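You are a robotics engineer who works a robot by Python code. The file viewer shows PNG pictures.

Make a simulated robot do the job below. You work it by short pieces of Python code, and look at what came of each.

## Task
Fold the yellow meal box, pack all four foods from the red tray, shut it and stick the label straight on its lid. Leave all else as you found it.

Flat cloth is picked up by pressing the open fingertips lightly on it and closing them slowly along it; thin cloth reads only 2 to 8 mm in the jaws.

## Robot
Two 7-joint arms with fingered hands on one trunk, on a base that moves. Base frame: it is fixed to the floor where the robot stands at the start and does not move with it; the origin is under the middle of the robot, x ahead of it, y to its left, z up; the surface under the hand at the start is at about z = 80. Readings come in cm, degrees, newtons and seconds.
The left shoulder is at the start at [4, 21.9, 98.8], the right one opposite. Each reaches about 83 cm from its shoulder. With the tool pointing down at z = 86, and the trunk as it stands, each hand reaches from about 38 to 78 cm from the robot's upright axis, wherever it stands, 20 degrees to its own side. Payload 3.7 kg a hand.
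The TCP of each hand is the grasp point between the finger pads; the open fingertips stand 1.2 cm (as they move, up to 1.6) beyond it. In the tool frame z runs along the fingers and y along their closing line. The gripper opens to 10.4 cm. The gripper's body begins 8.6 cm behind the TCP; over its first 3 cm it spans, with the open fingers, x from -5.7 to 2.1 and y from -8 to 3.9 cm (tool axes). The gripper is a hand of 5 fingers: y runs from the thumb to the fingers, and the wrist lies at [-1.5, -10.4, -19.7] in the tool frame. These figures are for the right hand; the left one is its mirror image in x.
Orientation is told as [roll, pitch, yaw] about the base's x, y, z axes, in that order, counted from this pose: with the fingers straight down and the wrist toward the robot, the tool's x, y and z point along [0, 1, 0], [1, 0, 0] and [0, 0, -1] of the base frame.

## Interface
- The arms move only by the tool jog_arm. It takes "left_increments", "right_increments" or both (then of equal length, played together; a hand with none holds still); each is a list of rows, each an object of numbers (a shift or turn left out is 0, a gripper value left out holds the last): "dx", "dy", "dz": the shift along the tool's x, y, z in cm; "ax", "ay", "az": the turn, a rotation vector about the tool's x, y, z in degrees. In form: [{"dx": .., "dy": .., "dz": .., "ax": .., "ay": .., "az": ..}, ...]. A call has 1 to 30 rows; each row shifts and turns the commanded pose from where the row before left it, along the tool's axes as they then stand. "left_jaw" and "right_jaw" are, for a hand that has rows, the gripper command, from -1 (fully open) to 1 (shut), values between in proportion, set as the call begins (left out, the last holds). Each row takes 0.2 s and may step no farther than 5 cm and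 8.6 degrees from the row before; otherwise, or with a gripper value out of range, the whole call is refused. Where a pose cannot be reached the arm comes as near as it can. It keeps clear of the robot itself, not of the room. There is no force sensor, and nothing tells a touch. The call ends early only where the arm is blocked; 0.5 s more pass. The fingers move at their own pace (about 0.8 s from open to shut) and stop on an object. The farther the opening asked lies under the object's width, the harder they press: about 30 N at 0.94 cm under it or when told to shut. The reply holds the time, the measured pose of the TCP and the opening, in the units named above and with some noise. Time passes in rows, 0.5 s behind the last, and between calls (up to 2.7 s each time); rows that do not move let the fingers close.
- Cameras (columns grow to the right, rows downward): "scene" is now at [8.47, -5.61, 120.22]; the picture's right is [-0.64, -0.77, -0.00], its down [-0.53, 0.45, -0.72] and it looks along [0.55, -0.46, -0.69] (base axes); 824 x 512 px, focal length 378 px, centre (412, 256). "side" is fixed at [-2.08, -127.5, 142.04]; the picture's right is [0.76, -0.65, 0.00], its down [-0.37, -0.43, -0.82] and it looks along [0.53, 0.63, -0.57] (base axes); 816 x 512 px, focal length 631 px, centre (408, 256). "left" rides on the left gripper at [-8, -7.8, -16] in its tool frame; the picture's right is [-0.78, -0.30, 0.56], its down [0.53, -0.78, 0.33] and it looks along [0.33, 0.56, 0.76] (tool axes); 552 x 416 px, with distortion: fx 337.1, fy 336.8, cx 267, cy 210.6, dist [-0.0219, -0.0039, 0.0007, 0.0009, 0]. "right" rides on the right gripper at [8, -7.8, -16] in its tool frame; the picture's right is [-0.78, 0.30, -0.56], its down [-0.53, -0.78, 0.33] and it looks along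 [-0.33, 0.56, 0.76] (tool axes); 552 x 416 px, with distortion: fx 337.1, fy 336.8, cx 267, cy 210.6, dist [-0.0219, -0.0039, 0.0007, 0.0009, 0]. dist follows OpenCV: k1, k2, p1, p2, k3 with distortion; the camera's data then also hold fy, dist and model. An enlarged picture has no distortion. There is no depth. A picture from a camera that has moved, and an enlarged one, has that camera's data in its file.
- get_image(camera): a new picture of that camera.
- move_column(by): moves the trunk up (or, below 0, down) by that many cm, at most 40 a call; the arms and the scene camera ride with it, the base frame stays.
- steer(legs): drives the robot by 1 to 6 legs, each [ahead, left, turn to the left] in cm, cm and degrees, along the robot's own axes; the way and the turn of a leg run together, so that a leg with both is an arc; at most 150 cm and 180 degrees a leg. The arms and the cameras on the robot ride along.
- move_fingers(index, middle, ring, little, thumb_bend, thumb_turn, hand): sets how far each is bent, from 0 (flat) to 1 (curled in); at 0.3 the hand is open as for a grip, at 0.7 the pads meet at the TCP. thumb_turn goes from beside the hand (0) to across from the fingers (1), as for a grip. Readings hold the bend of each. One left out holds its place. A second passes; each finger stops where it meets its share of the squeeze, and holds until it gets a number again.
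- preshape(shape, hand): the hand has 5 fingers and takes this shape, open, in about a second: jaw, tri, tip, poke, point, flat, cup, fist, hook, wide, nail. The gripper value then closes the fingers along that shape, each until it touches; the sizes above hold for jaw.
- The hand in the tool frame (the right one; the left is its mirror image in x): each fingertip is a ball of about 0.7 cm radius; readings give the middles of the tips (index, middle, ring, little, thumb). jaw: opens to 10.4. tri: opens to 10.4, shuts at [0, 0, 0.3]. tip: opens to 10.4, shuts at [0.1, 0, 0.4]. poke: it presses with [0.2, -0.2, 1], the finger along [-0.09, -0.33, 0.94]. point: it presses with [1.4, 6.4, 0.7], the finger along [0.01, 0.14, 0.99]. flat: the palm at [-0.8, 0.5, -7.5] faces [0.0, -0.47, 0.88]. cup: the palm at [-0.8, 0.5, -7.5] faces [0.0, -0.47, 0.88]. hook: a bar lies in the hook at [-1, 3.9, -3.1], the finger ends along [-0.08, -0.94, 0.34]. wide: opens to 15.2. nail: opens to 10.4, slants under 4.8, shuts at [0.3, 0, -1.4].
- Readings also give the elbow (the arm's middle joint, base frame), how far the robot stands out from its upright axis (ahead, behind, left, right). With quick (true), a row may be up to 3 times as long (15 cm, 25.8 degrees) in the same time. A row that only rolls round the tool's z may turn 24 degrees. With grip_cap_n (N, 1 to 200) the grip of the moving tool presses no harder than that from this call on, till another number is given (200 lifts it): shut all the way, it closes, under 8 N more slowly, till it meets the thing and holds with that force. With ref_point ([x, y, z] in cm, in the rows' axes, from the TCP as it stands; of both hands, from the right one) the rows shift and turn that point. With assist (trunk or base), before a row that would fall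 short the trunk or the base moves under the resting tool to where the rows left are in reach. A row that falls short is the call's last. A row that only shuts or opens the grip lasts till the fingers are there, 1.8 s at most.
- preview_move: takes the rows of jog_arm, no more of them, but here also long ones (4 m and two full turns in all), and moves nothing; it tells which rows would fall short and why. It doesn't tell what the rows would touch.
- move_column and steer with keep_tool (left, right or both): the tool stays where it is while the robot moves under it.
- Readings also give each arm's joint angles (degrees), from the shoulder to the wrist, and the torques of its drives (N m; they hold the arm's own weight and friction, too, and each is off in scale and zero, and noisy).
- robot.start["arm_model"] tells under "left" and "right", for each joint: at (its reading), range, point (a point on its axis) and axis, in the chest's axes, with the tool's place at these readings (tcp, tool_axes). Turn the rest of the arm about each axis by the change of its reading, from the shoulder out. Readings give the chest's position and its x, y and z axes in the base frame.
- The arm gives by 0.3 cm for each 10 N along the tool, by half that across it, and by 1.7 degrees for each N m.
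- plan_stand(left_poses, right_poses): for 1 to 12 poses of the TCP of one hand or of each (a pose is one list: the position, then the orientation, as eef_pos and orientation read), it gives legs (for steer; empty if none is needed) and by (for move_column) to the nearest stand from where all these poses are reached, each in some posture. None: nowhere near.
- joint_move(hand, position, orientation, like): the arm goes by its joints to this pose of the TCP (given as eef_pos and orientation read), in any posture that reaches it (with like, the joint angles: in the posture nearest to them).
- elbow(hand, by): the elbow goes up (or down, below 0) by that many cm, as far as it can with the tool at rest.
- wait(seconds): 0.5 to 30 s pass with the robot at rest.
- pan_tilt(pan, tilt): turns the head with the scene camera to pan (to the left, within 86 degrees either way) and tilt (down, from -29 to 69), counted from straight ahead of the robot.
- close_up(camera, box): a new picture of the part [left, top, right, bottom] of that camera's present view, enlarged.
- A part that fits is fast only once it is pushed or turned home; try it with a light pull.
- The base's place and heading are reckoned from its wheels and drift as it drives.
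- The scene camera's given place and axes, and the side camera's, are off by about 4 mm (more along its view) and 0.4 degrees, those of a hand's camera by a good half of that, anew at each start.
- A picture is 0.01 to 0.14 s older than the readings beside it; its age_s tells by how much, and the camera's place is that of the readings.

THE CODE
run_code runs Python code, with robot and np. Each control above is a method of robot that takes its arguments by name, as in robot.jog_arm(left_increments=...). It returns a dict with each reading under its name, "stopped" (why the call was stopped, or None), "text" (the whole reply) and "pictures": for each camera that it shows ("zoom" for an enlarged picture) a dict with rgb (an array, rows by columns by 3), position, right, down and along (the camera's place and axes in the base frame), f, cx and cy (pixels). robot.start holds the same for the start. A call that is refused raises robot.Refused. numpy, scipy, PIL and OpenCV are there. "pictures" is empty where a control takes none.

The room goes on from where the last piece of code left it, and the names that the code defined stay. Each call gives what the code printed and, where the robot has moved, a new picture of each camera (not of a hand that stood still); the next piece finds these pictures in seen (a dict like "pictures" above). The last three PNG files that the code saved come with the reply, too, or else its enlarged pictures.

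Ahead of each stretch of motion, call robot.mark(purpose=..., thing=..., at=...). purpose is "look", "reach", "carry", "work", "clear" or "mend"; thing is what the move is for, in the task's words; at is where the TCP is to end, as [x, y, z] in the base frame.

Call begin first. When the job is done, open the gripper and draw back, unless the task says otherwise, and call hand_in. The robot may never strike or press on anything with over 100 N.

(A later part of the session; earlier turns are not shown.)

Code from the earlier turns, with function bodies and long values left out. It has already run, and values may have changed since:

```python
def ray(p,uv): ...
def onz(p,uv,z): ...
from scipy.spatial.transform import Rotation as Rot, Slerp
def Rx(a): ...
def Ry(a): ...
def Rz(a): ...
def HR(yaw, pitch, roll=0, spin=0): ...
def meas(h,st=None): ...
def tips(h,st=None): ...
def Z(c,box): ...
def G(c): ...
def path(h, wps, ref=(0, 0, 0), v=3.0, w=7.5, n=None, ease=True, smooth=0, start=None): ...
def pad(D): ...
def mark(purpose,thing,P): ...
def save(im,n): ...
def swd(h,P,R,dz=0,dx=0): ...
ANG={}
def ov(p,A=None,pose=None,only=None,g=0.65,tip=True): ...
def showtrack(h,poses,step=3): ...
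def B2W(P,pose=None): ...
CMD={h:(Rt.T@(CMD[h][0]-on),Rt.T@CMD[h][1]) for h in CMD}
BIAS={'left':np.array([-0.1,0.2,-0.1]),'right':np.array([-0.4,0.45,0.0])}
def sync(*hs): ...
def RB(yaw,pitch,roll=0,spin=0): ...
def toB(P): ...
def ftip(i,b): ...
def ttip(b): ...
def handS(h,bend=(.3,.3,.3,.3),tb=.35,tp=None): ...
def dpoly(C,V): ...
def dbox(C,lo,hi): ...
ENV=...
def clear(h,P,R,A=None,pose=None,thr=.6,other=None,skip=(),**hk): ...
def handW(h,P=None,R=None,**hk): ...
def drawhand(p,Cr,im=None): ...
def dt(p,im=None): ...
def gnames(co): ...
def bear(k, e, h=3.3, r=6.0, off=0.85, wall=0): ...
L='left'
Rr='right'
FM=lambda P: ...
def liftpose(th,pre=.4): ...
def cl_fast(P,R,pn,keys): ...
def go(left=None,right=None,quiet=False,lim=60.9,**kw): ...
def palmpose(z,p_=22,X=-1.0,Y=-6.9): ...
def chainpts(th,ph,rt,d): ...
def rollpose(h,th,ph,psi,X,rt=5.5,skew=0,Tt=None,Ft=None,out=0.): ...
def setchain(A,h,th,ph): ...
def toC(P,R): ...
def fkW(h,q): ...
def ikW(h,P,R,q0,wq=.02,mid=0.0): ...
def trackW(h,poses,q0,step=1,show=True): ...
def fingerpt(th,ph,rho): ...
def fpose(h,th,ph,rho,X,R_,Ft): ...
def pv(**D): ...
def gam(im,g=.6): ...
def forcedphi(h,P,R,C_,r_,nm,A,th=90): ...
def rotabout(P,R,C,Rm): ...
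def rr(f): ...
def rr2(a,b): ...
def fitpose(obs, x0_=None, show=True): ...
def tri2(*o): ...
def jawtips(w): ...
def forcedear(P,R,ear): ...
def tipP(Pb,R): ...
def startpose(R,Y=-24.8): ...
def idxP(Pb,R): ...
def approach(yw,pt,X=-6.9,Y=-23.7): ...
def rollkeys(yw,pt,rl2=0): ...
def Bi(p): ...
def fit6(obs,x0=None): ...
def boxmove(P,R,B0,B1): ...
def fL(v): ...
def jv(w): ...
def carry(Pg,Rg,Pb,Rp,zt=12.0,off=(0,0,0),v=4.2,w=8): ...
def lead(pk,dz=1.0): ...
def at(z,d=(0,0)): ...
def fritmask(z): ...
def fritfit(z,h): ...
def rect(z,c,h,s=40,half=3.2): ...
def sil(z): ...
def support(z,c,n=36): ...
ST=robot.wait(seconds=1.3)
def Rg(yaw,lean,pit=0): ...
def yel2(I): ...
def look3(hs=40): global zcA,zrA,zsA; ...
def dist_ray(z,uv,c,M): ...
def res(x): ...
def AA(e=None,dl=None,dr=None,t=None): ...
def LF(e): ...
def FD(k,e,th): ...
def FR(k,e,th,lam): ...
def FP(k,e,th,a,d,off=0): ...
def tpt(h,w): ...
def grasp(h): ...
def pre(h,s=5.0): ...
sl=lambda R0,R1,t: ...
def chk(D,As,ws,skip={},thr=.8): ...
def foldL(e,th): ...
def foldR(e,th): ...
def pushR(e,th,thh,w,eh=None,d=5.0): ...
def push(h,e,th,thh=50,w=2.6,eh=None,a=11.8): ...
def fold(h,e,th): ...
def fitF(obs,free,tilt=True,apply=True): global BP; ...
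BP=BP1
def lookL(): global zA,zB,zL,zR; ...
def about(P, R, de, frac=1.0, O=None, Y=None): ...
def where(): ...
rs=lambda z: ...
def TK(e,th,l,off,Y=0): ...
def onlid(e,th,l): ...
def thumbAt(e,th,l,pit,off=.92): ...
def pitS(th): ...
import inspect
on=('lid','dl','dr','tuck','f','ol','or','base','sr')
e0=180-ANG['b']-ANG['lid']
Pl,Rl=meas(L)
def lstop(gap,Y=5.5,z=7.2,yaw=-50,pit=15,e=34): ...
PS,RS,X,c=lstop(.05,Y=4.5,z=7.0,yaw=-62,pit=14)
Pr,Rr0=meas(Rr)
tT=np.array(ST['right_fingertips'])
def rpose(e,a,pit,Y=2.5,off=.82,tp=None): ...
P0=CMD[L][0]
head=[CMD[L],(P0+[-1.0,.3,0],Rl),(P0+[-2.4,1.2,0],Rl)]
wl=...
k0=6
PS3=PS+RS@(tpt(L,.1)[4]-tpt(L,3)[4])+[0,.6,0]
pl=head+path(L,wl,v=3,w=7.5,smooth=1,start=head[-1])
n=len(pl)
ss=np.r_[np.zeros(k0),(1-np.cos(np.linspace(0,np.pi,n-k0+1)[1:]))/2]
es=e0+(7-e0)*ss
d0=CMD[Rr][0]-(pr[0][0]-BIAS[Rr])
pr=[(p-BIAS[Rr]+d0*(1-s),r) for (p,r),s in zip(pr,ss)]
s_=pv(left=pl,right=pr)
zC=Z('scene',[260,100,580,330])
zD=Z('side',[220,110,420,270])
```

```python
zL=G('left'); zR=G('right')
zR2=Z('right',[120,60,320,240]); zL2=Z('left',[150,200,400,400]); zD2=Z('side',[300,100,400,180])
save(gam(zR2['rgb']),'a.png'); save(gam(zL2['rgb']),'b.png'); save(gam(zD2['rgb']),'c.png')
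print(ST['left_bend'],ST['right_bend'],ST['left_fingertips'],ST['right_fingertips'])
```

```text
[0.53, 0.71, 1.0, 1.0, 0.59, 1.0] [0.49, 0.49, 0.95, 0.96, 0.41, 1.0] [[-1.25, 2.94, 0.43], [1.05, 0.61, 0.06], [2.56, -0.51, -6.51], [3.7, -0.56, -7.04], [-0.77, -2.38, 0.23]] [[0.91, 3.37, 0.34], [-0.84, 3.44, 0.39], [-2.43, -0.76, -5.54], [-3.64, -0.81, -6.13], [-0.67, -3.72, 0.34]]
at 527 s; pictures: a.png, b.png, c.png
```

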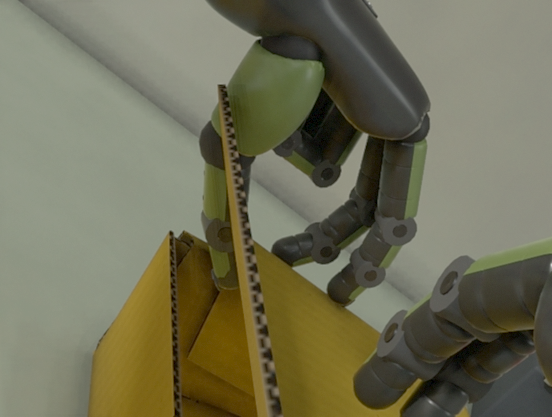

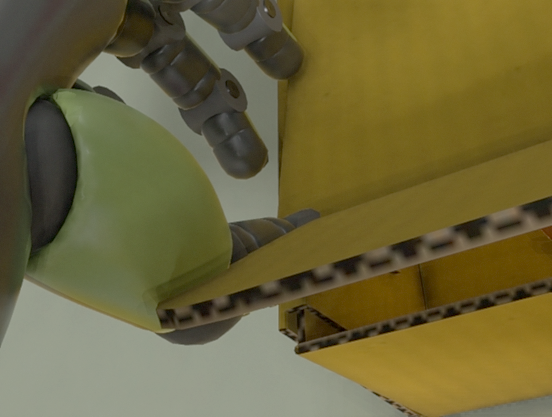

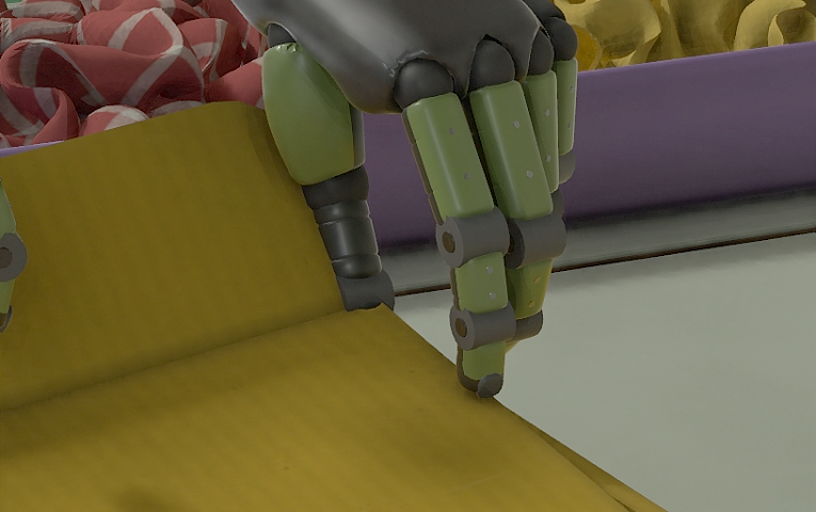

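```python
BPold=BP.copy()
BP=np.array([16.,-5.,-78.]); ANG['lid']=87; ANG['tuck']=-60
obs=[(zD,(273,499),'box',(8.33,-12.45,0)),(zD,(652,356),'box',(8.2,12.35,0)),(zD,(141,370),'box',(-8.33,-12.45,0)),(zD,(121,245),'sr',3),(zD,(145,219),'lid',1),(zD2,(383,303),'lid',2),(zD2,(100,130),'tuck',(3,4)),
(zC,(617,456),'box',(8.33,-12.45,0)),(zC,(300,255),'tuck',(3,4)),(zC,(330,333),'tuck',(3,4)),(zR2,(250,290),'tuck',(3,4)),(zL2,(400,253),'tuck',(3,4)),(zL2,(298,348),'f',2)]
x=fitF(obs,['lid','tuck'],tilt=True,apply=False)
x=fitF(obs,['lid','tuck'],tilt=False,apply=True)
on=('lid','dl','dr','tuck','f','ol','or','base','b')
save(ov(zC,only=on),'b.png'); save(ov(zD,only=on),'c.png'); save(np.hstack([ov(zL,only=on[:5]),ov(zR,only=on[:5])]),'a.png')
for h in (L,Rr):
    P,R=meas(h); print(h,np.array([toB(t) for t in tips(h)]).round(2).tolist(),clear(h,P,R,ANG,tp=ST[h+'_fingertips'],thr=.8))
```

```text
pose [ 18.28  -6.08 -74.    -0.04  -0.42  -0.46] {'lid': 86.8, 'tuck': -44.8} res [0.13 0.08 0.04 0.17 0.05 0.1  0.07 0.1  0.03 0.02 0.11 0.07 0.18]
pose [ 18.31  -6.05 -73.97  -0.    -0.    -0.  ] {'lid': 87.1, 'tuck': -44.3} res [0.15 0.05 0.07 0.16 0.14 0.11 0.08 0.04 0.03 0.03 0.09 0.05 0.27]
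left [[-1.09, 11.0, 9.86], [-3.72, 12.91, 9.29], [-7.14, 14.39, 15.02], [-7.52, 15.52, 15.42], [-6.2, 10.63, 8.31]] {'fl:thumbtip': 0.58, 'lid:index': 0.79, 'lid:indextip': -0.04, 'lid:thumb1': -0.74, 'lid:thumb': -0.74, 'lid:thumbtip': 0.56, 'tuck:thenar': -0.21, 'tuck:thumb1': -0.94, 'tuck:thumb': -0.94, 'dl:index': 0.65, 'dl:indextip': -0.17, 'dl:thumb1': 0.03, 'dl:thumb': -0.27, 'dl:thumbtip': -0.33, 'sl:middletip': 0.64, 'sl:thumbtip': 0.77, 'ol:middletip': 0.7, 'ol:thumb': 0.57, 'ol:thumbtip': 0.32, 'il:thumb': 0.59, 'il:thumbtip': 0.41}
right [[-6.71, -2.19, 14.37], [-5.0, -2.59, 14.4], [-5.35, -9.29, 17.62], [-4.29, -9.94, 18.13], [-6.84, -8.62, 11.0]] {'lid:thumbtip': 0.35, 'tuck:thumb1': 0.38, 'tuck:thumb': 0.17, 'tuck:thumbtip': 0.07}
at 527 s; pictures: b.png, c.png, a.png
```

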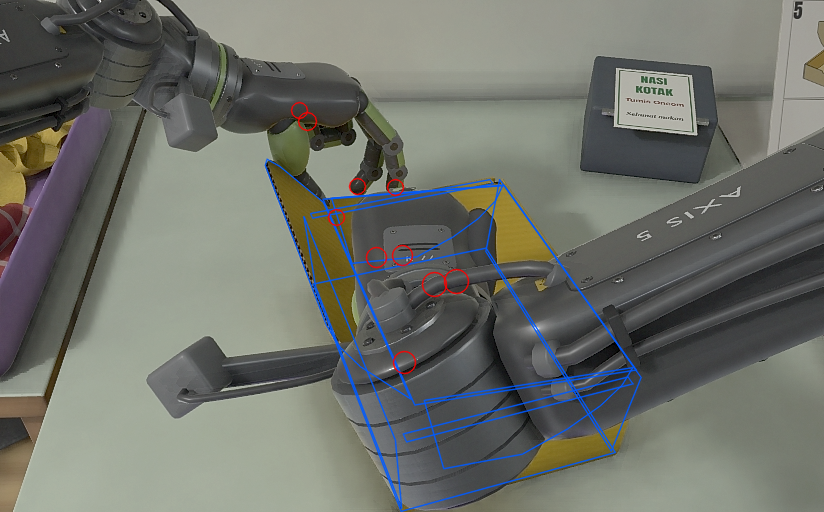

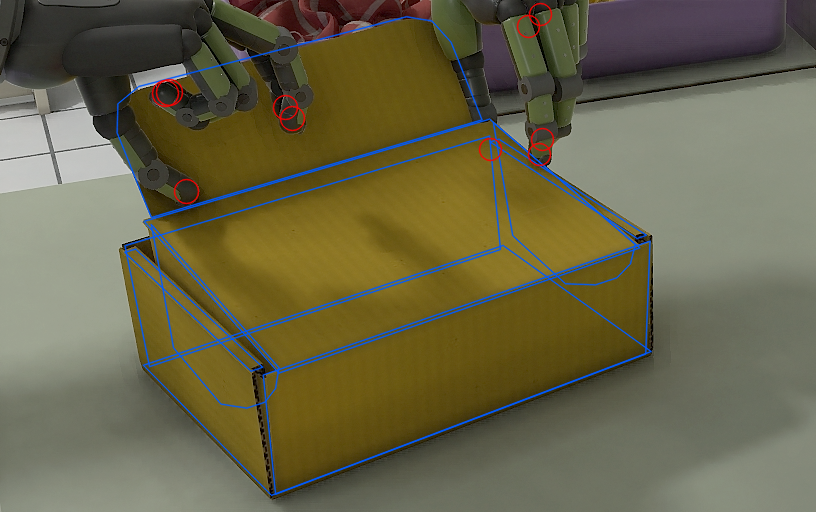

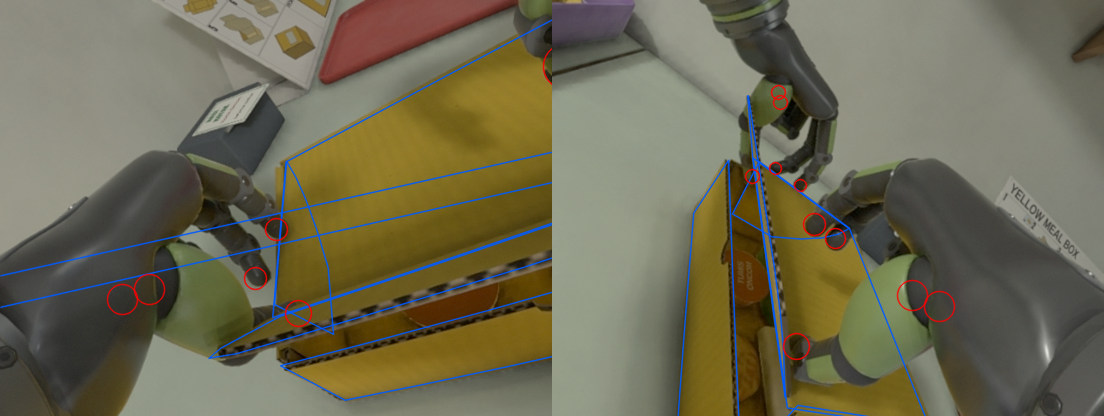

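```python
zR3=Z('right',[130,200,290,416]); print(zR3['rgb'].shape, toB(zR3['position']), toB(zL['position']), toB(zC['position']), toB(zD['position']))
save(gam(zR3['rgb'],.5),'a.png')
zL3=Z('left',[330,250,552,380]); save(gam(zL3['rgb'],.5),'b.png')
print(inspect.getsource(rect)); print(ENV)
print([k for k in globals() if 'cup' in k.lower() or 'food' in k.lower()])
```

```text
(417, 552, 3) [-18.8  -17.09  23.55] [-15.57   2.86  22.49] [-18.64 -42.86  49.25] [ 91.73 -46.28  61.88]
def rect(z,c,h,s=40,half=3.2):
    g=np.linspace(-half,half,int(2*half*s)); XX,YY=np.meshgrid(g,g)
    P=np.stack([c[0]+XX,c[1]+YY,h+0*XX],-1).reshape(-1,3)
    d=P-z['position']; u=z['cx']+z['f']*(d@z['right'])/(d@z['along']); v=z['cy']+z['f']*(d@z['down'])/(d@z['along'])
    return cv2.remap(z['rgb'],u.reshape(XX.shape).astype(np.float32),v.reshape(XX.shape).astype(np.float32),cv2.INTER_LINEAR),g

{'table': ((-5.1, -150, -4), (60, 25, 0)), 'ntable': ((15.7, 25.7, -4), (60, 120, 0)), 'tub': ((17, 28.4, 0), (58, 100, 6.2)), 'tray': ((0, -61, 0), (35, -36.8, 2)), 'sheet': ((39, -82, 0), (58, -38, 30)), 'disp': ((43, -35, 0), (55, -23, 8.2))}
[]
at 527 s; pictures: a.png, b.png
```

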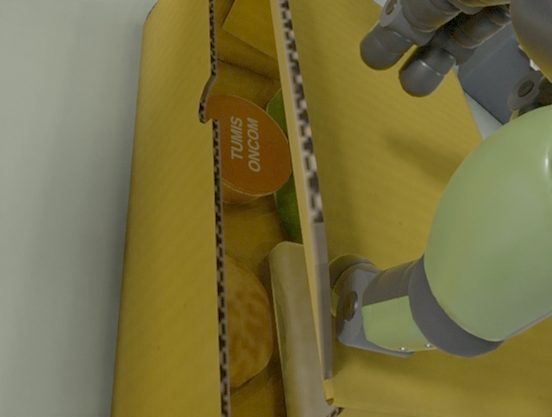

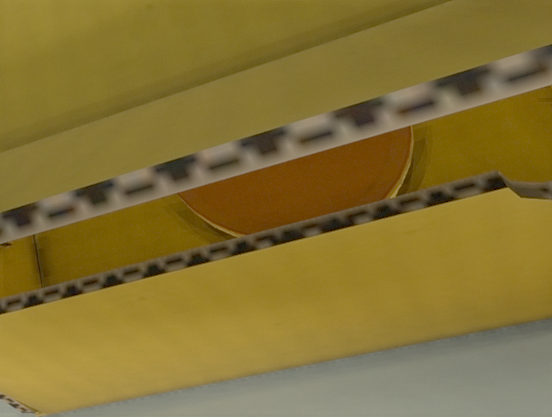

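```python
def circ(P):
    P=np.array(P)[:,:2]; A=np.c_[2*P,np.ones(len(P))]; s=np.linalg.lstsq(A,(P**2).sum(1),rcond=None)[0]; return s[:2].round(2),np.sqrt(s[2]+s[0]**2+s[1]**2).round(2)
for h in (3,3.5,4,4.5):
    a=[toB(onz(zR3,uv,h)) for uv in [(208,97),(230,95),(255,103),(280,126),(291,160),(283,186),(262,195),(240,191),(222,181)]]
    b=[toB(onz(zL3,uv,h)) for uv in [(181,195),(205,218),(240,234),(395,198),(408,168),(412,130)]]
    print(h,circ(a),circ(b))
for h in (1,1.5):
    print(h,circ([toB(onz(zR3,uv,h)) for uv in [(224,255),(250,272),(268,300),(273,335),(266,362),(248,380),(232,388)]]))
print([toB(onz(zR3,uv,2.5)).round(1) for uv in [(282,243),(300,245),(296,400)]])
```

```text
3 (array([-4.07,  3.02]), np.float64(2.9)) (array([-4.04,  3.72]), np.float64(2.72))
3.5 (array([-4.43,  2.53]), np.float64(2.83)) (array([-4.33,  3.7 ]), np.float64(2.65))
4 (array([-4.79,  2.04]), np.float64(2.76)) (array([-4.63,  3.68]), np.float64(2.58))
4.5 (array([-5.15,  1.55]), np.float64(2.69)) (array([-4.93,  3.65]), np.float64(2.51))
1 (array([-4.53, -4.56]), np.float64(2.78))
1.5 (array([-4.85, -4.84]), np.float64(2.72))
[array([-2. , -1.7,  2.5]), array([-1. , -1.6,  2.5]), array([-2.2, -8.2,  2.5])]
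at 527 s; pictures: none, as the robot has not moved
```

```python
def jawt(h):
    T=np.array([[.6,5.9,.3],[-1.1,5.9,.4],[-2.8,6,0],[-4.3,5.7,-1.9],[0,-6,.2]])
    if h=='left': T[:,0]*=-1
    return T
def lth(X,z,pit,Y=1.5,yaw=0):
    R=RB(yaw,pit); return B2W([X,Y,z])-R@jawt(L)[4]-BIAS[L],R
Pl,Rl=meas(L)
dB=lambda v: Rz(BP[2])@np.array(v,float)
ex=[(Pl-BIAS[L],Rl),(Pl-BIAS[L]+dB([-1.0,.4,.7]),Rl),(Pl-BIAS[L]+dB([-1.4,2.2,1.3]),Rl),(Pl-BIAS[L]+dB([-1.0,4.0,3.5]),Rl)]
w=ex+[lth(-11,17.5,25,Y=9),lth(-11.8,15.5,25),lth(-13.4,9,28),lth(-12.5,5.6,34),lth(-13.3,3.2,36),lth(-10.2,8.5,30),lth(-8.2,9.1,27)]
pp=path(L,w,v=4,w=8)
print(len(pp),pv(left=pp[:30])); showtrack(L,pp,2)
for q in w[4:]: print(clear(L,q[0],q[1],AA(3,t=20),tp=jawt(L),thr=2,skip=('lid','tuck','f','fl','fr')), (q[0]+q[1]@np.array([-8.6,-8.3,-17.2])).round(1))
```

```text
13 13 every row is in reach
0 [  99.   13. -125.   46.   -9.   40.  114.] elb [-2. 27. 32.] wr [24. 16. 24.] e 0.0 swd 57.7
2 [  92.    1. -121.    7.   -6.   66.  110.] elb [-2. 21. 28.] wr [28. 19. 28.] e 0.1 swd 61.3
4 [ -66.  -23. -147.    2. -164. -115.  172.] elb [-61.  10.  17.] wr [-86.  -0.   6.] e 115.0 swd 56.9
6 [ -66.  -23. -147.    2. -164. -115.  172.] elb [-61.  10.  17.] wr [-86.  -0.   6.] e 108.3 swd 50.2
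8 [ -66.  -23. -147.    2. -164. -115.  172.] elb [-61.  10.  17.] wr [-86.  -0.   6.] e 106.6 swd 47.5
10 [ -66.  -23. -147.    2. -164. -115.  172.] elb [-61.  10.  17.] wr [-86.  -0.   6.] e 106.6 swd 48.0
12 [ -66.  -23. -147.    2. -164. -115.  172.] elb [-61.  10.  17.] wr [-86.  -0.   6.] e 107.5 swd 49.5
12 [ -66.  -23. -147.    2. -164. -115.  172.] elb [-61.  10.  17.] wr [-86.  -0.   6.] e 107.5 swd 49.5
{} [13.1 13.6 32.3]
{} [ 5.7 12.3 30.3]
{} [ 5.1 14.6 23.3]
{} [ 4.9 15.1 18.7]
{} [ 4.6 16.3 15.9]
{} [ 5.8 12.  22.4]
{} [ 6.6  9.3 23.6]
at 527 s; pictures: scene, side
```

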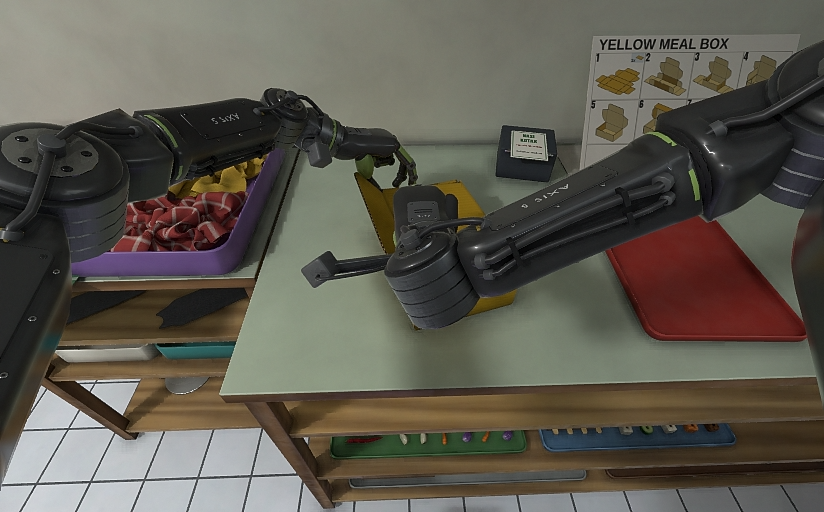

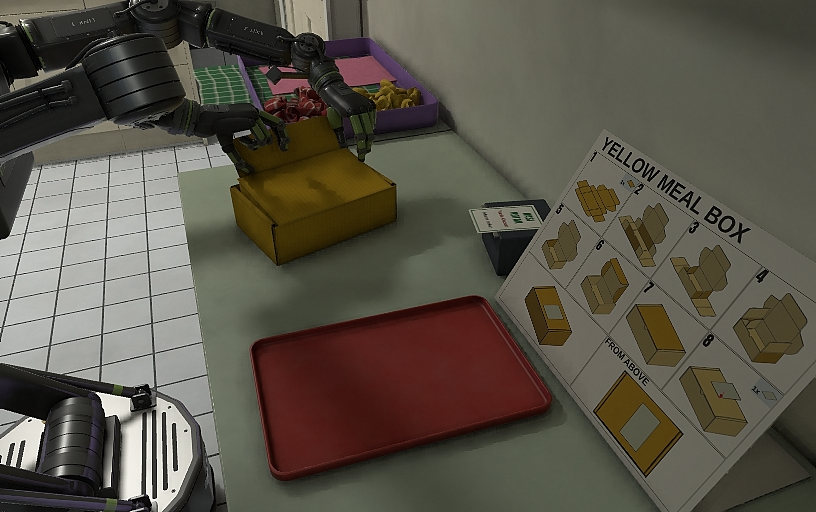

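```python
PL0=Pl-BIAS[L]
Rm_=Rz(6)@Rl
ex=[(PL0+0.5*(CMD[L][0]-PL0),sl(CMD[L][1],Rl,.5)),(PL0,Rl),(PL0+dB([-.9,.35,.55]),Rl),(PL0+dB([-1.4,1.3,1.3]),Rl),(PL0+dB([-1.6,1.7,3.0]),Rz(2)@Rl),(PL0+dB([-1.6,1.7,5.5]),Rz(4)@Rl),(PL0+dB([-1.2,1.0,7.8]),Rm_),(PL0+dB([-.6,-.6,9.2]),Rm_)]
print([round(swd(L,*q),1) for q in ex])
tl=np.array(ST['left_fingertips'])
for q in ex[1:]:
    print(toB(q[0]+BIAS[L]+q[1]@tl[4]).round(1),clear(L,q[0]+BIAS[L],q[1],AA(8,t=-35),tp=tl,thr=.4))
w=[lth(-11.8,15.5,25),lth(-13.4,9,28),lth(-12.5,5.6,34),lth(-13.3,3.2,36),lth(-10.2,8.5,30),lth(-8.2,9.1,27)]
pp=ex+path(L,w,v=3,w=7,start=ex[-1])
print(len(pp),pv(left=pp[:30])); showtrack(L,pp,2)
```

```text
[np.float64(57.7), np.float64(58.1), np.float64(58.0), np.float64(58.7), np.float64(58.5), np.float64(58.0), np.float64(57.1), np.float64(55.9)]
[-6.2 10.6  8.3] {'lid:indextip': -0.15, 'lid:thumb1': -0.74, 'lid:thumb': -0.74, 'tuck:thenar': 0.3, 'tuck:thumb1': -0.83, 'tuck:thumb': -0.83, 'dl:indextip': -0.28, 'dl:thumb1': 0.05, 'dl:thumb': -0.24, 'dl:thumbtip': -0.32, 'ol:thumbtip': 0.32}
[-7.1 11.   8.9] {'lid:indextip': 0.27, 'lid:thumb1': 0.26, 'lid:thumb': -0.16, 'lid:thumbtip': 0.3, 'tuck:thenar': 0.11, 'tuck:thumb1': -0.9, 'tuck:thumb': -0.59, 'tuck:thumbtip': 0.35, 'dl:indextip': 0.16, 'dl:thumb': 0.33, 'dl:thumbtip': 0.14, 'ol:thumbtip': 0.4, 'il:thumbtip': 0.38}
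[-7.6 11.9  9.6] {'lid:thumb': 0.28, 'lid:thumbtip': 0.15, 'tuck:thumb1': 0.07, 'tuck:thumb': 0.11}
[-7.8 12.3 11.3] {}
[-7.7 12.2 13.8] {}
[-7.3 11.4 16.1] {}
[-6.7  9.8 17.5] {}
19 19 every row is in reach
0 [  99.   13. -125.   46.   -9.   39.  114.] elb [-2. 27. 32.] wr [24. 16. 24.] e 0.0 swd 57.7
2 [  99.   15. -122.   44.   -7.   44.  111.] elb [-2. 28. 31.] wr [24. 18. 25.] e 0.0 swd 58.0
4 [ 101.   15. -123.   42.   -7.   46.  114.] elb [-2. 28. 32.] wr [25. 19. 27.] e 0.0 swd 58.5
6 [ 108.   16. -126.   50.   -8.   41.  122.] elb [-3. 29. 36.] wr [23. 18. 32.] e 0.0 swd 57.1
8 [ 113.   20. -126.   60.   -9.   37.  123.] elb [-5. 31. 38.] wr [21. 17. 33.] e 0.0 swd 54.7
10 [ 114.   28. -122.   77.  -10.   32.  115.] elb [-6. 36. 38.] wr [16. 18. 32.] e 0.0 swd 50.1
12 [ 108.   34. -118.   85.  -10.   28.  107.] elb [-7. 38. 35.] wr [14. 19. 28.] e 0.0 swd 47.7
14 [  91.   39. -107.   85.   -8.   26.   92.] elb [-7. 40. 27.] wr [14. 21. 20.] e 0.0 swd 47.8
16 [  94.   36. -110.   84.   -9.   25.   96.] elb [-6. 39. 29.] wr [14. 19. 21.] e 0.0 swd 48.1
18 [ 103.   28. -116.   80.   -9.   25.  105.] elb [-5. 35. 33.] wr [15. 15. 25.] e 0.0 swd 49.5
18 [ 103.   28. -116.   80.   -9.   25.  105.] elb [-5. 35. 33.] wr [15. 15. 25.] e 0.0 swd 49.5
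at 527 s; pictures: scene, side
```

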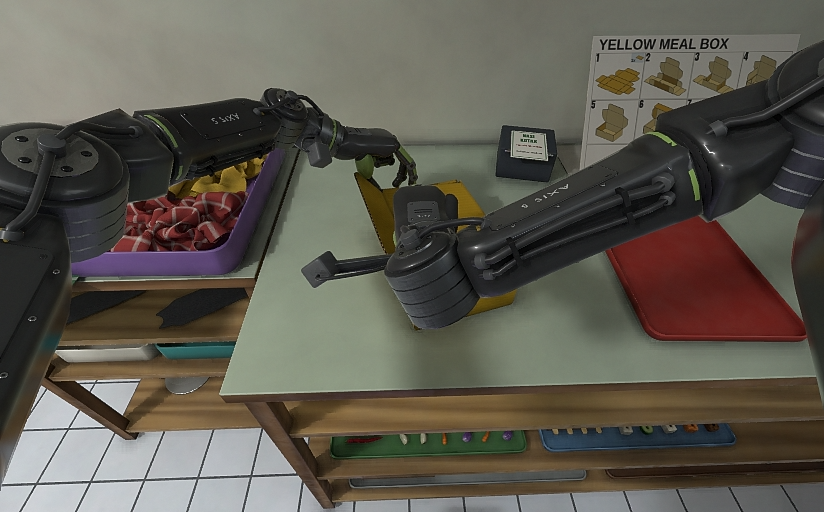

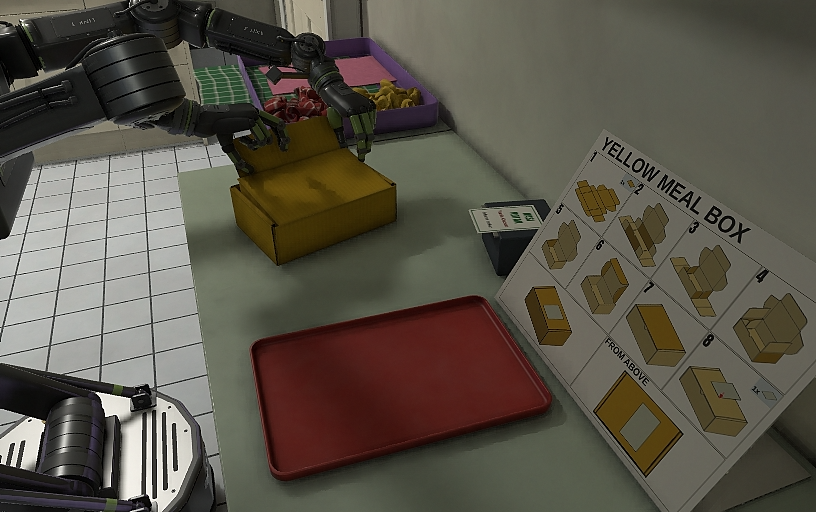

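```python
Pr,Rr0=meas(Rr)
er=[(0.5*(CMD[Rr][0]+Pr-BIAS[Rr]),CMD[Rr][1]),(Pr-BIAS[Rr]+[0,-.3,0],CMD[Rr][1])]
mark('mend','lid of the yellow meal box',ex[4][0])
go(left=ex[:5],right=er)
zL=G('left'); zR=G('right'); zC=Z('scene',[260,100,580,330]); zD=Z('side',[220,90,420,270])
save(ov(zC,AA(7,t=-28),only=on),'b.png'); save(ov(zD,AA(7,t=-28),only=on),'c.png'); save(np.hstack([ov(zL,AA(7,t=-28),only=on[:5]),ov(zR,AA(7,t=-28),only=on[:5])]),'a.png')
print(ST['left_bend'],ST['right_bend'])
```

```text
left tcp [29.55  3.25 12.63] err [-0.22  0.14  0.4 ] [-2.5  0.7 -0.9] w 2.1 q [99.7, 16.4, -120.9, 41.8, -6.1, 47.9, 112.2] elb [-3. 29. 32.]
    tips [[29.77, 0.56, 13.26], [30.76, 3.17, 12.68], [31.24, 7.12, 18.23], [32.22, 7.83, 18.59], [28.36, 4.39, 11.92]] tq [18.62, 0.51, 3.5, -3.04, -0.51, -1.27, -0.29]
right tcp [11.33 -1.58 13.65] err [-0.15  0.06  0.66] [ 0.2 -0.3 -0.5] w 5.09 q [110.6, 17.1, -113.0, 122.4, 34.2, -86.8, 115.4] elb [ -6. -30.  38.]
    tips [[14.46, -0.69, 14.95], [14.54, -2.44, 14.93], [8.02, -4.01, 18.16], [7.69, -5.22, 18.65], [8.96, -1.02, 12.18]] tq [15.3, -1.72, 3.04, 0.27, 0.14, 0.24, -0.15]
[0.55, 0.71, 1.0, 1.0, 0.61, 1.0] [0.49, 0.49, 0.95, 0.96, 0.52, 0.97]
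at 531 s; pictures: scene, right, left, side, b.png, c.png, a.png
```

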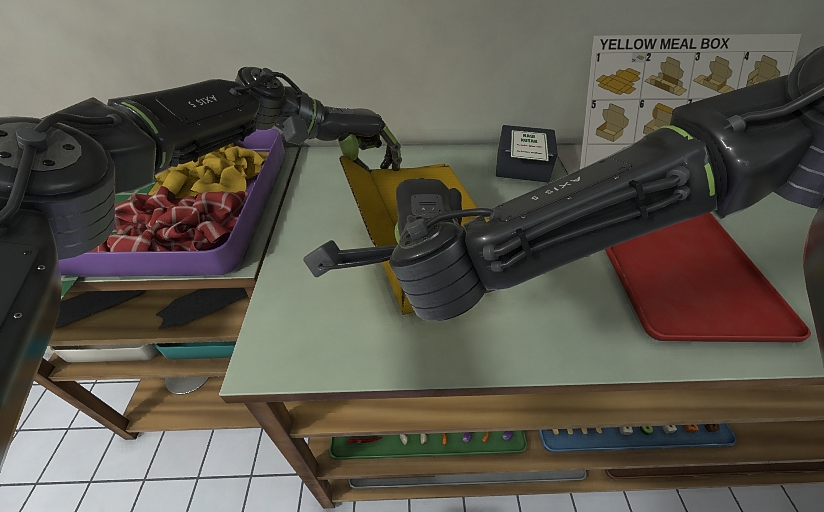

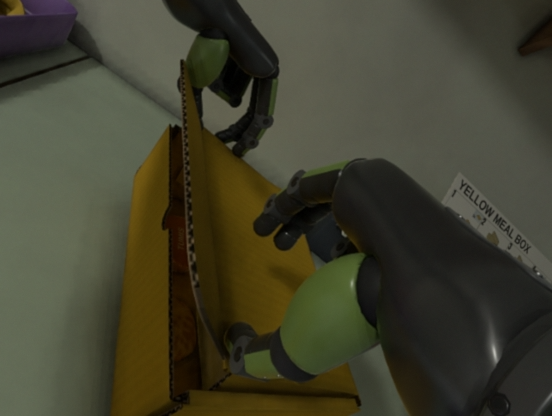

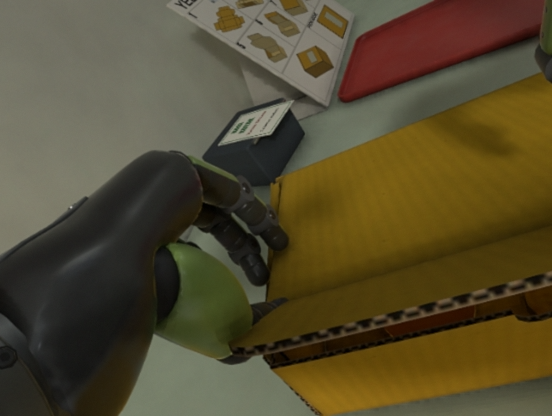

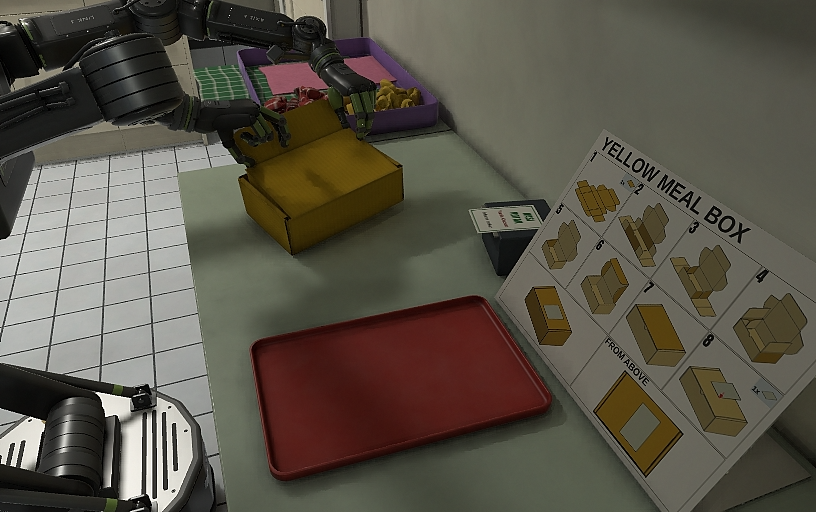

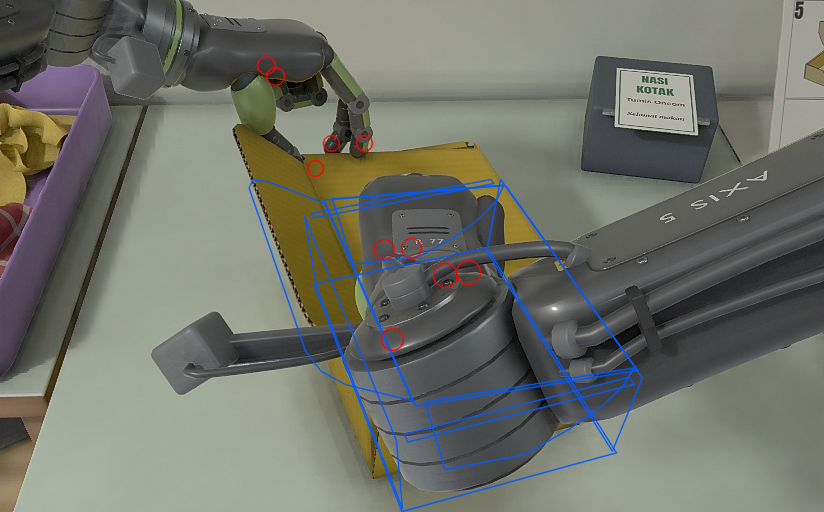

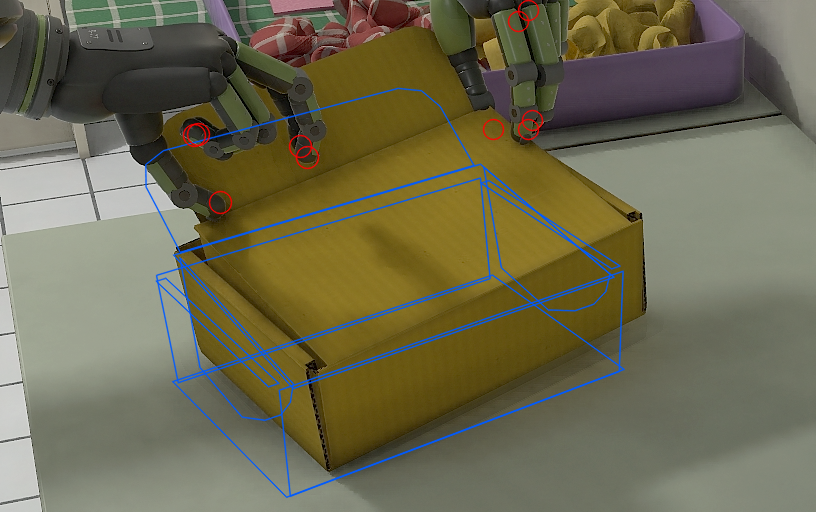

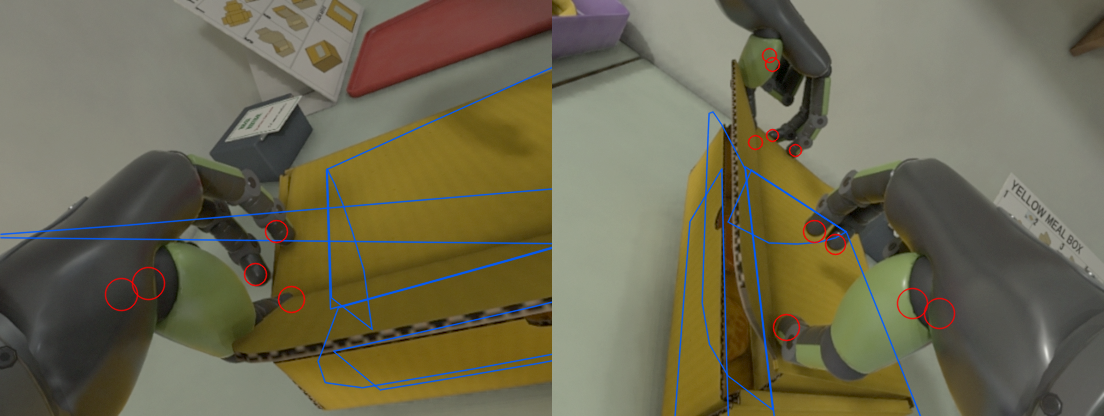

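```python
obs=[(zD,(331,470),'box',(8.33,-12.45,0)),(zD,(646,315),'box',(8.2,12.35,0)),(zD,(201,352),'box',(-8.33,-12.45,0)),(zD,(177,250),'sr',3),(zD,(194,226),'lid',1),(zD,(492,110),'lid',2),(zD,(300,66),'tuck',(3,4)),(zD,(641,213),'sl',2),
(zC,(270,216),'tuck',(3,4)),(zC,(305,313),'tuck',(3,4)),(zC,(375,476),'box',(-8.33,-12.45,0)),(zL,(400,316),'tuck',(3,4)),(zL,(271,365),'f',2)]
x=fitF(obs,['lid','tuck'],tilt=True,apply=False)
lS=Z('scene',[490,115,570,190]); lD=Z('side',[460,185,560,285]); lL=Z('left',[200,85,320,185])
save(lS['rgb'],'a.png'); save(gam(lD['rgb']),'b.png'); save(gam(lL['rgb']),'c.png')
```

```text
pose [ 20.83  -3.79 -71.97   1.76   4.85   2.3 ] {'lid': 87.2, 'tuck': -38.7} res [0.12 0.1  0.03 0.18 0.15 0.09 0.02 0.01 0.03 0.14 0.19 0.09 0.15]
at 534 s; pictures: a.png, b.png, c.png
```

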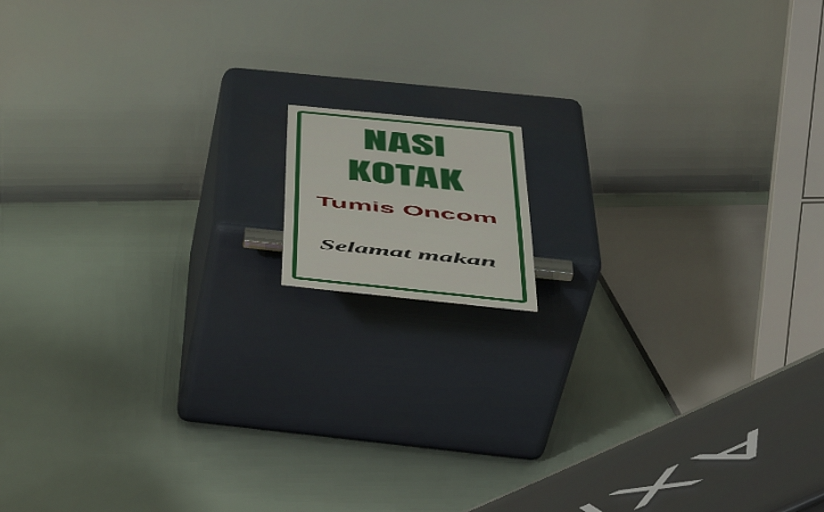

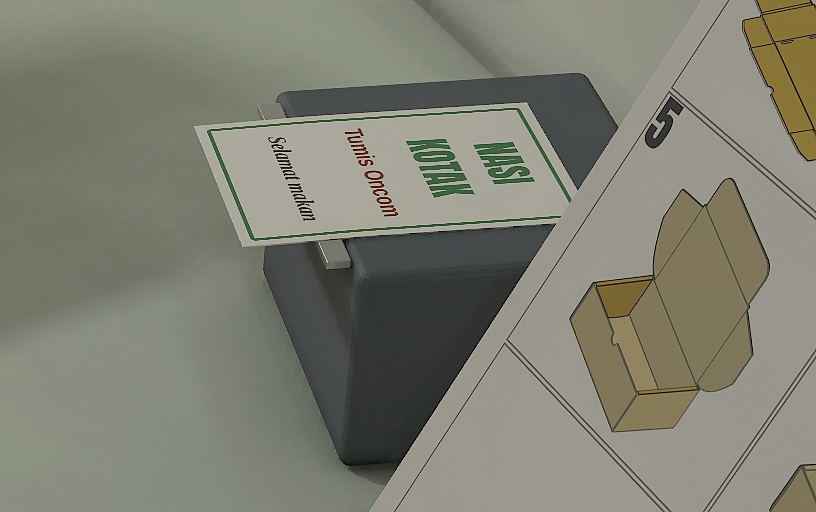

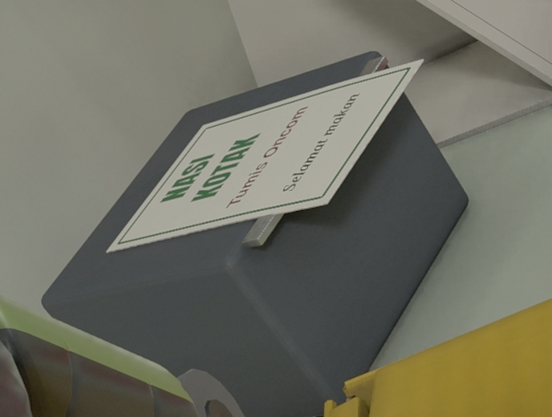

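```python
def tr(*ob):
    A=np.zeros((3,3)); b=np.zeros(3)
    for p,uv in ob:
        o,d=ray(p,uv); M=np.eye(3)-np.outer(d,d); A+=M; b+=M@o
    X=np.linalg.solve(A,b); return X,[round(float(np.linalg.norm(np.cross(X-ray(p,uv)[0],ray(p,uv)[1]))),2) for p,uv in ob]
LB={}
LB['nl']=tr((lS,(281,285)),(lD,(194,126)),(lL,(328,204)))
LB['nr']=tr((lS,(538,312)),(lD,(244,247)),(lL,(425,59)))
LB['fl']=tr((lS,(288,105)),(lD,(527,102)),(lL,(106,252)))
LB['fr']=tr((lS,(521,127)),(lL,(204,124)))
LB['barl']=tr((lS,(243,238)),(lD,(257,105)),(lL,(259,241)))
LB['barr']=tr((lS,(573,270)),(lD,(328,262)),(lL,(383,56)))
LB['dl']=tr((lS,(218,226)),(lD,(278,94)),(lL,(230,260)))
LB['dr']=tr((lS,(599,268)),(lD,(357,277)))
LB['bot_r']=tr((lS,(542,459)),(lD,(342,464)),(lL,(469,204)))
for k,v in LB.items(): print(k,v[0].round(2),v[1])
a=LB['fl'][0]-LB['nl'][0]; b=LB['nl'][0]-LB['nr'][0]; print(np.linalg.norm(a),np.degrees(np.arctan2(a[1],a[0])),np.linalg.norm(b),np.degrees(np.arctan2(b[1],b[0]))-90)
sh=Z('scene',[578,100,780,195]); sd=Z('side',[520,280,740,480]); save(gam(sh['rgb']),'a.png'); save(gam(sd['rgb']),'b.png')
```

```text
nl [ 41.19 -22.93   7.46] [0.03, 0.05, 0.06]
nr [ 39.46 -30.36   7.46] [0.04, 0.06, 0.07]
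fl [ 52.32 -25.56   7.57] [0.04, 0.02, 0.04]
fr [ 50.37 -32.83   7.68] [0.0, 0.0]
barl [ 43.84 -22.31   7.45] [0.09, 0.03, 0.08]
barr [ 41.62 -32.04   7.5 ] [0.06, 0.04, 0.03]
dl [ 44.87 -21.78   7.38] [0.08, 0.04, 0.07]
dr [ 42.12 -33.01   7.35] [0.02, 0.02]
bot_r [ 42.25 -33.06   0.14] [0.1, 0.05, 0.1]
11.436084640673172 -13.323285907422688 7.631259699312366 -13.144791033505655
at 536 s; pictures: a.png, b.png
```

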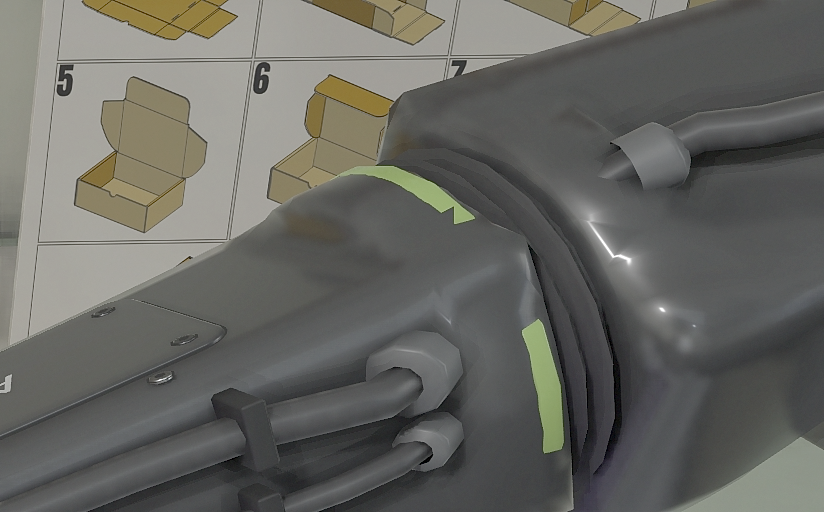

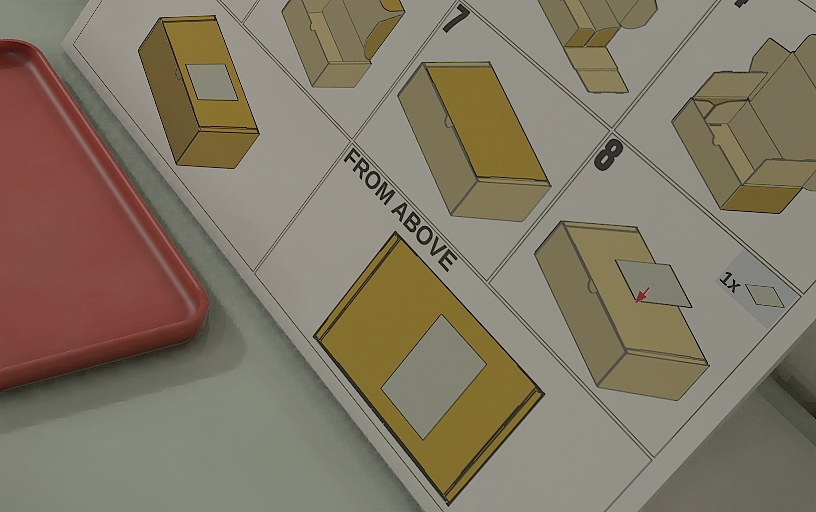

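```python
Pl,Rl=meas(L); Pr,Rr0=meas(Rr)
tn=np.array([x[0],x[1],x[3]]); Rn=Rz(x[2])@Rx(x[4])@Ry(x[5])
gP=Rn.T@(Pl-tn); gR=Rn.T@Rl; print(gP)
def lbox(t,R): return np.array(t)+R@gP-BIAS[L],R@gR
N1,N2=3,14
c0=np.array([20.0,-4.0,0.1]); c1=np.array([16.5,-3.0,0.1])
q1=lbox(c0,Rz(-71))
pl=[(CMD[L][0]+(q1[0]-CMD[L][0])*s,sl(CMD[L][1],q1[1],s)) for s in (.25,.65,1)]
wt=np.r_[.4,.8,np.ones(N2-4),.8,.4]; ss=np.cumsum(wt)/wt.sum()
poses=[np.array([20.4,-3.9,-71.5])]*N1
for s in ss:
    c=c0+(c1-c0)*s; y=-71+71*s; pl.append(lbox(c,Rz(y))); poses.append(np.array([c[0],c[1],y]))
BPn=np.array([16.5,-3.0,0.])
def rth(X,z,pit,Y=-1,yaw=15,pose=None):
    pose=BP if pose is None else pose
    R=Rz(pose[2])@HR(yaw,pit); return B2W([X,Y,z],pose)-R@jawt(Rr)[4]-BIAS[Rr],R
qe=rth(-11.6,19,25,Y=-4.5,yaw=22,pose=BPn)
P0,R0c=CMD[Rr]
pr=[(P0+[0,-.6,1.2],R0c),(P0+[0,-1.8,3.8],R0c),(P0+[0,-3,6.8],R0c)]
pr+=path(Rr,[(P0+[0,-4.2,8.2],sl(R0c,qe[1],.4)),qe],start=pr[-1],n=8,smooth=1)
D=pad({L:pl,Rr:pr}); tl=np.array(ST['left_fingertips']); tr_=np.array(ST['right_fingertips'])
for i in range(len(pl)):
    a=handW(L,D[L][i][0]+BIAS[L],D[L][i][1],tp=tl)
    C,r=handW(Rr,D[Rr][i][0]+BIAS[Rr],D[Rr][i][1],tp=tr_); dm=(np.linalg.norm(C[:,None]-a[0][None],axis=2)-r[:,None]-a[1][None]).min()
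    print(i,clear(Rr,D[Rr][i][0]+BIAS[Rr],D[Rr][i][1],AA(8,t=-39),pose=poses[i],tp=tr_,thr=2.5),round(dm,1))
print(pv(left=pl,right=pr)); showtrack(L,pl,2); showtrack(Rr,pr,4)
```

```text
[-4.39 11.36  9.78]
0 {'lid:thumbtip': 2.1, 'tuck:thumb1': 2.43, 'tuck:thumb': 2.05, 'tuck:thumbtip': 1.89, 'dr:thumb': 2.42, 'dr:thumbtip': 2.11} 12.1
1 {} 13.2
2 {} 14.8
3 {} 14.8
4 {} 14.6
5 {} 14.3
6 {} 13.8
7 {} 13.2
8 {} 12.5
9 {} 11.9
10 {} 11.3
11 {} 10.5
12 {} 9.3
13 {} 8.2
14 {} 7.2
15 {} 6.4
16 {} 6.0
17 every row is in reach
0 [  99.   16. -122.   41.   -6.   47.  113.] elb [-2. 29. 31.] wr [25. 19. 26.] e 0.0 swd 58.5
2 [  95.   16. -119.   37.   -4.   51.  111.] elb [-2. 29. 29.] wr [26. 21. 24.] e 0.0 swd 59.2
4 [ 100.   24. -122.   56.   -4.   35.  116.] elb [-3. 33. 31.] wr [22. 22. 24.] e 0.0 swd 55.8
6 [ 108.   31. -129.   78.   -5.   14.  124.] elb [-6. 37. 35.] wr [17. 22. 24.] e 0.0 swd 50.1
8 [ 117.   33. -139.   94.   -2.   -5.  131.] elb [-8. 38. 39.] wr [11. 21. 24.] e 0.0 swd 44.5
10 [ 124.   31. -145.  108.    6.  -24.  135.] elb [-9. 37. 42.] wr [ 6. 19. 24.] e 0.0 swd 39.4
12 [ 128.   27. -147.  118.   16.  -41.  139.] elb [-9. 35. 44.] wr [ 1. 16. 24.] e 0.0 swd 35.0
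14 [ 129.   21. -144.  125.   27.  -58.  144.] elb [-8. 32. 45.] wr [-3. 13. 24.] e 0.0 swd 31.8
16 [ 128.   17. -142.  127.   34.  -67.  148.] elb [-8. 30. 45.] wr [-5. 10. 24.] e 0.0 swd 30.7
16 [ 128.   17. -142.  127.   34.  -67.  148.] elb [-8. 30. 45.] wr [-5. 10. 24.] e 0.0 swd 30.7
0 [ 111.   19. -113.  123.   35.  -85.  114.] elb [ -6. -31.  38.] wr [-7. -4. 27.] e 0.0 swd 32.6
4 [ 120.   30. -109.  126.   42.  -76.  102.] elb [-10. -36.  41.] wr [-7. -8. 33.] e 0.0 swd 31.2
8 [ 121.   39. -109.  128.   45.  -60.   90.] elb [-13. -40.  41.] wr [ -6. -13.  35.] e 0.0 swd 30.6
10 [ 122.   42. -109.  128.   47.  -55.   85.] elb [-14. -42.  40.] wr [ -6. -14.  35.] e 0.0 swd 30.5
at 538 s; pictures: scene, right, side
```

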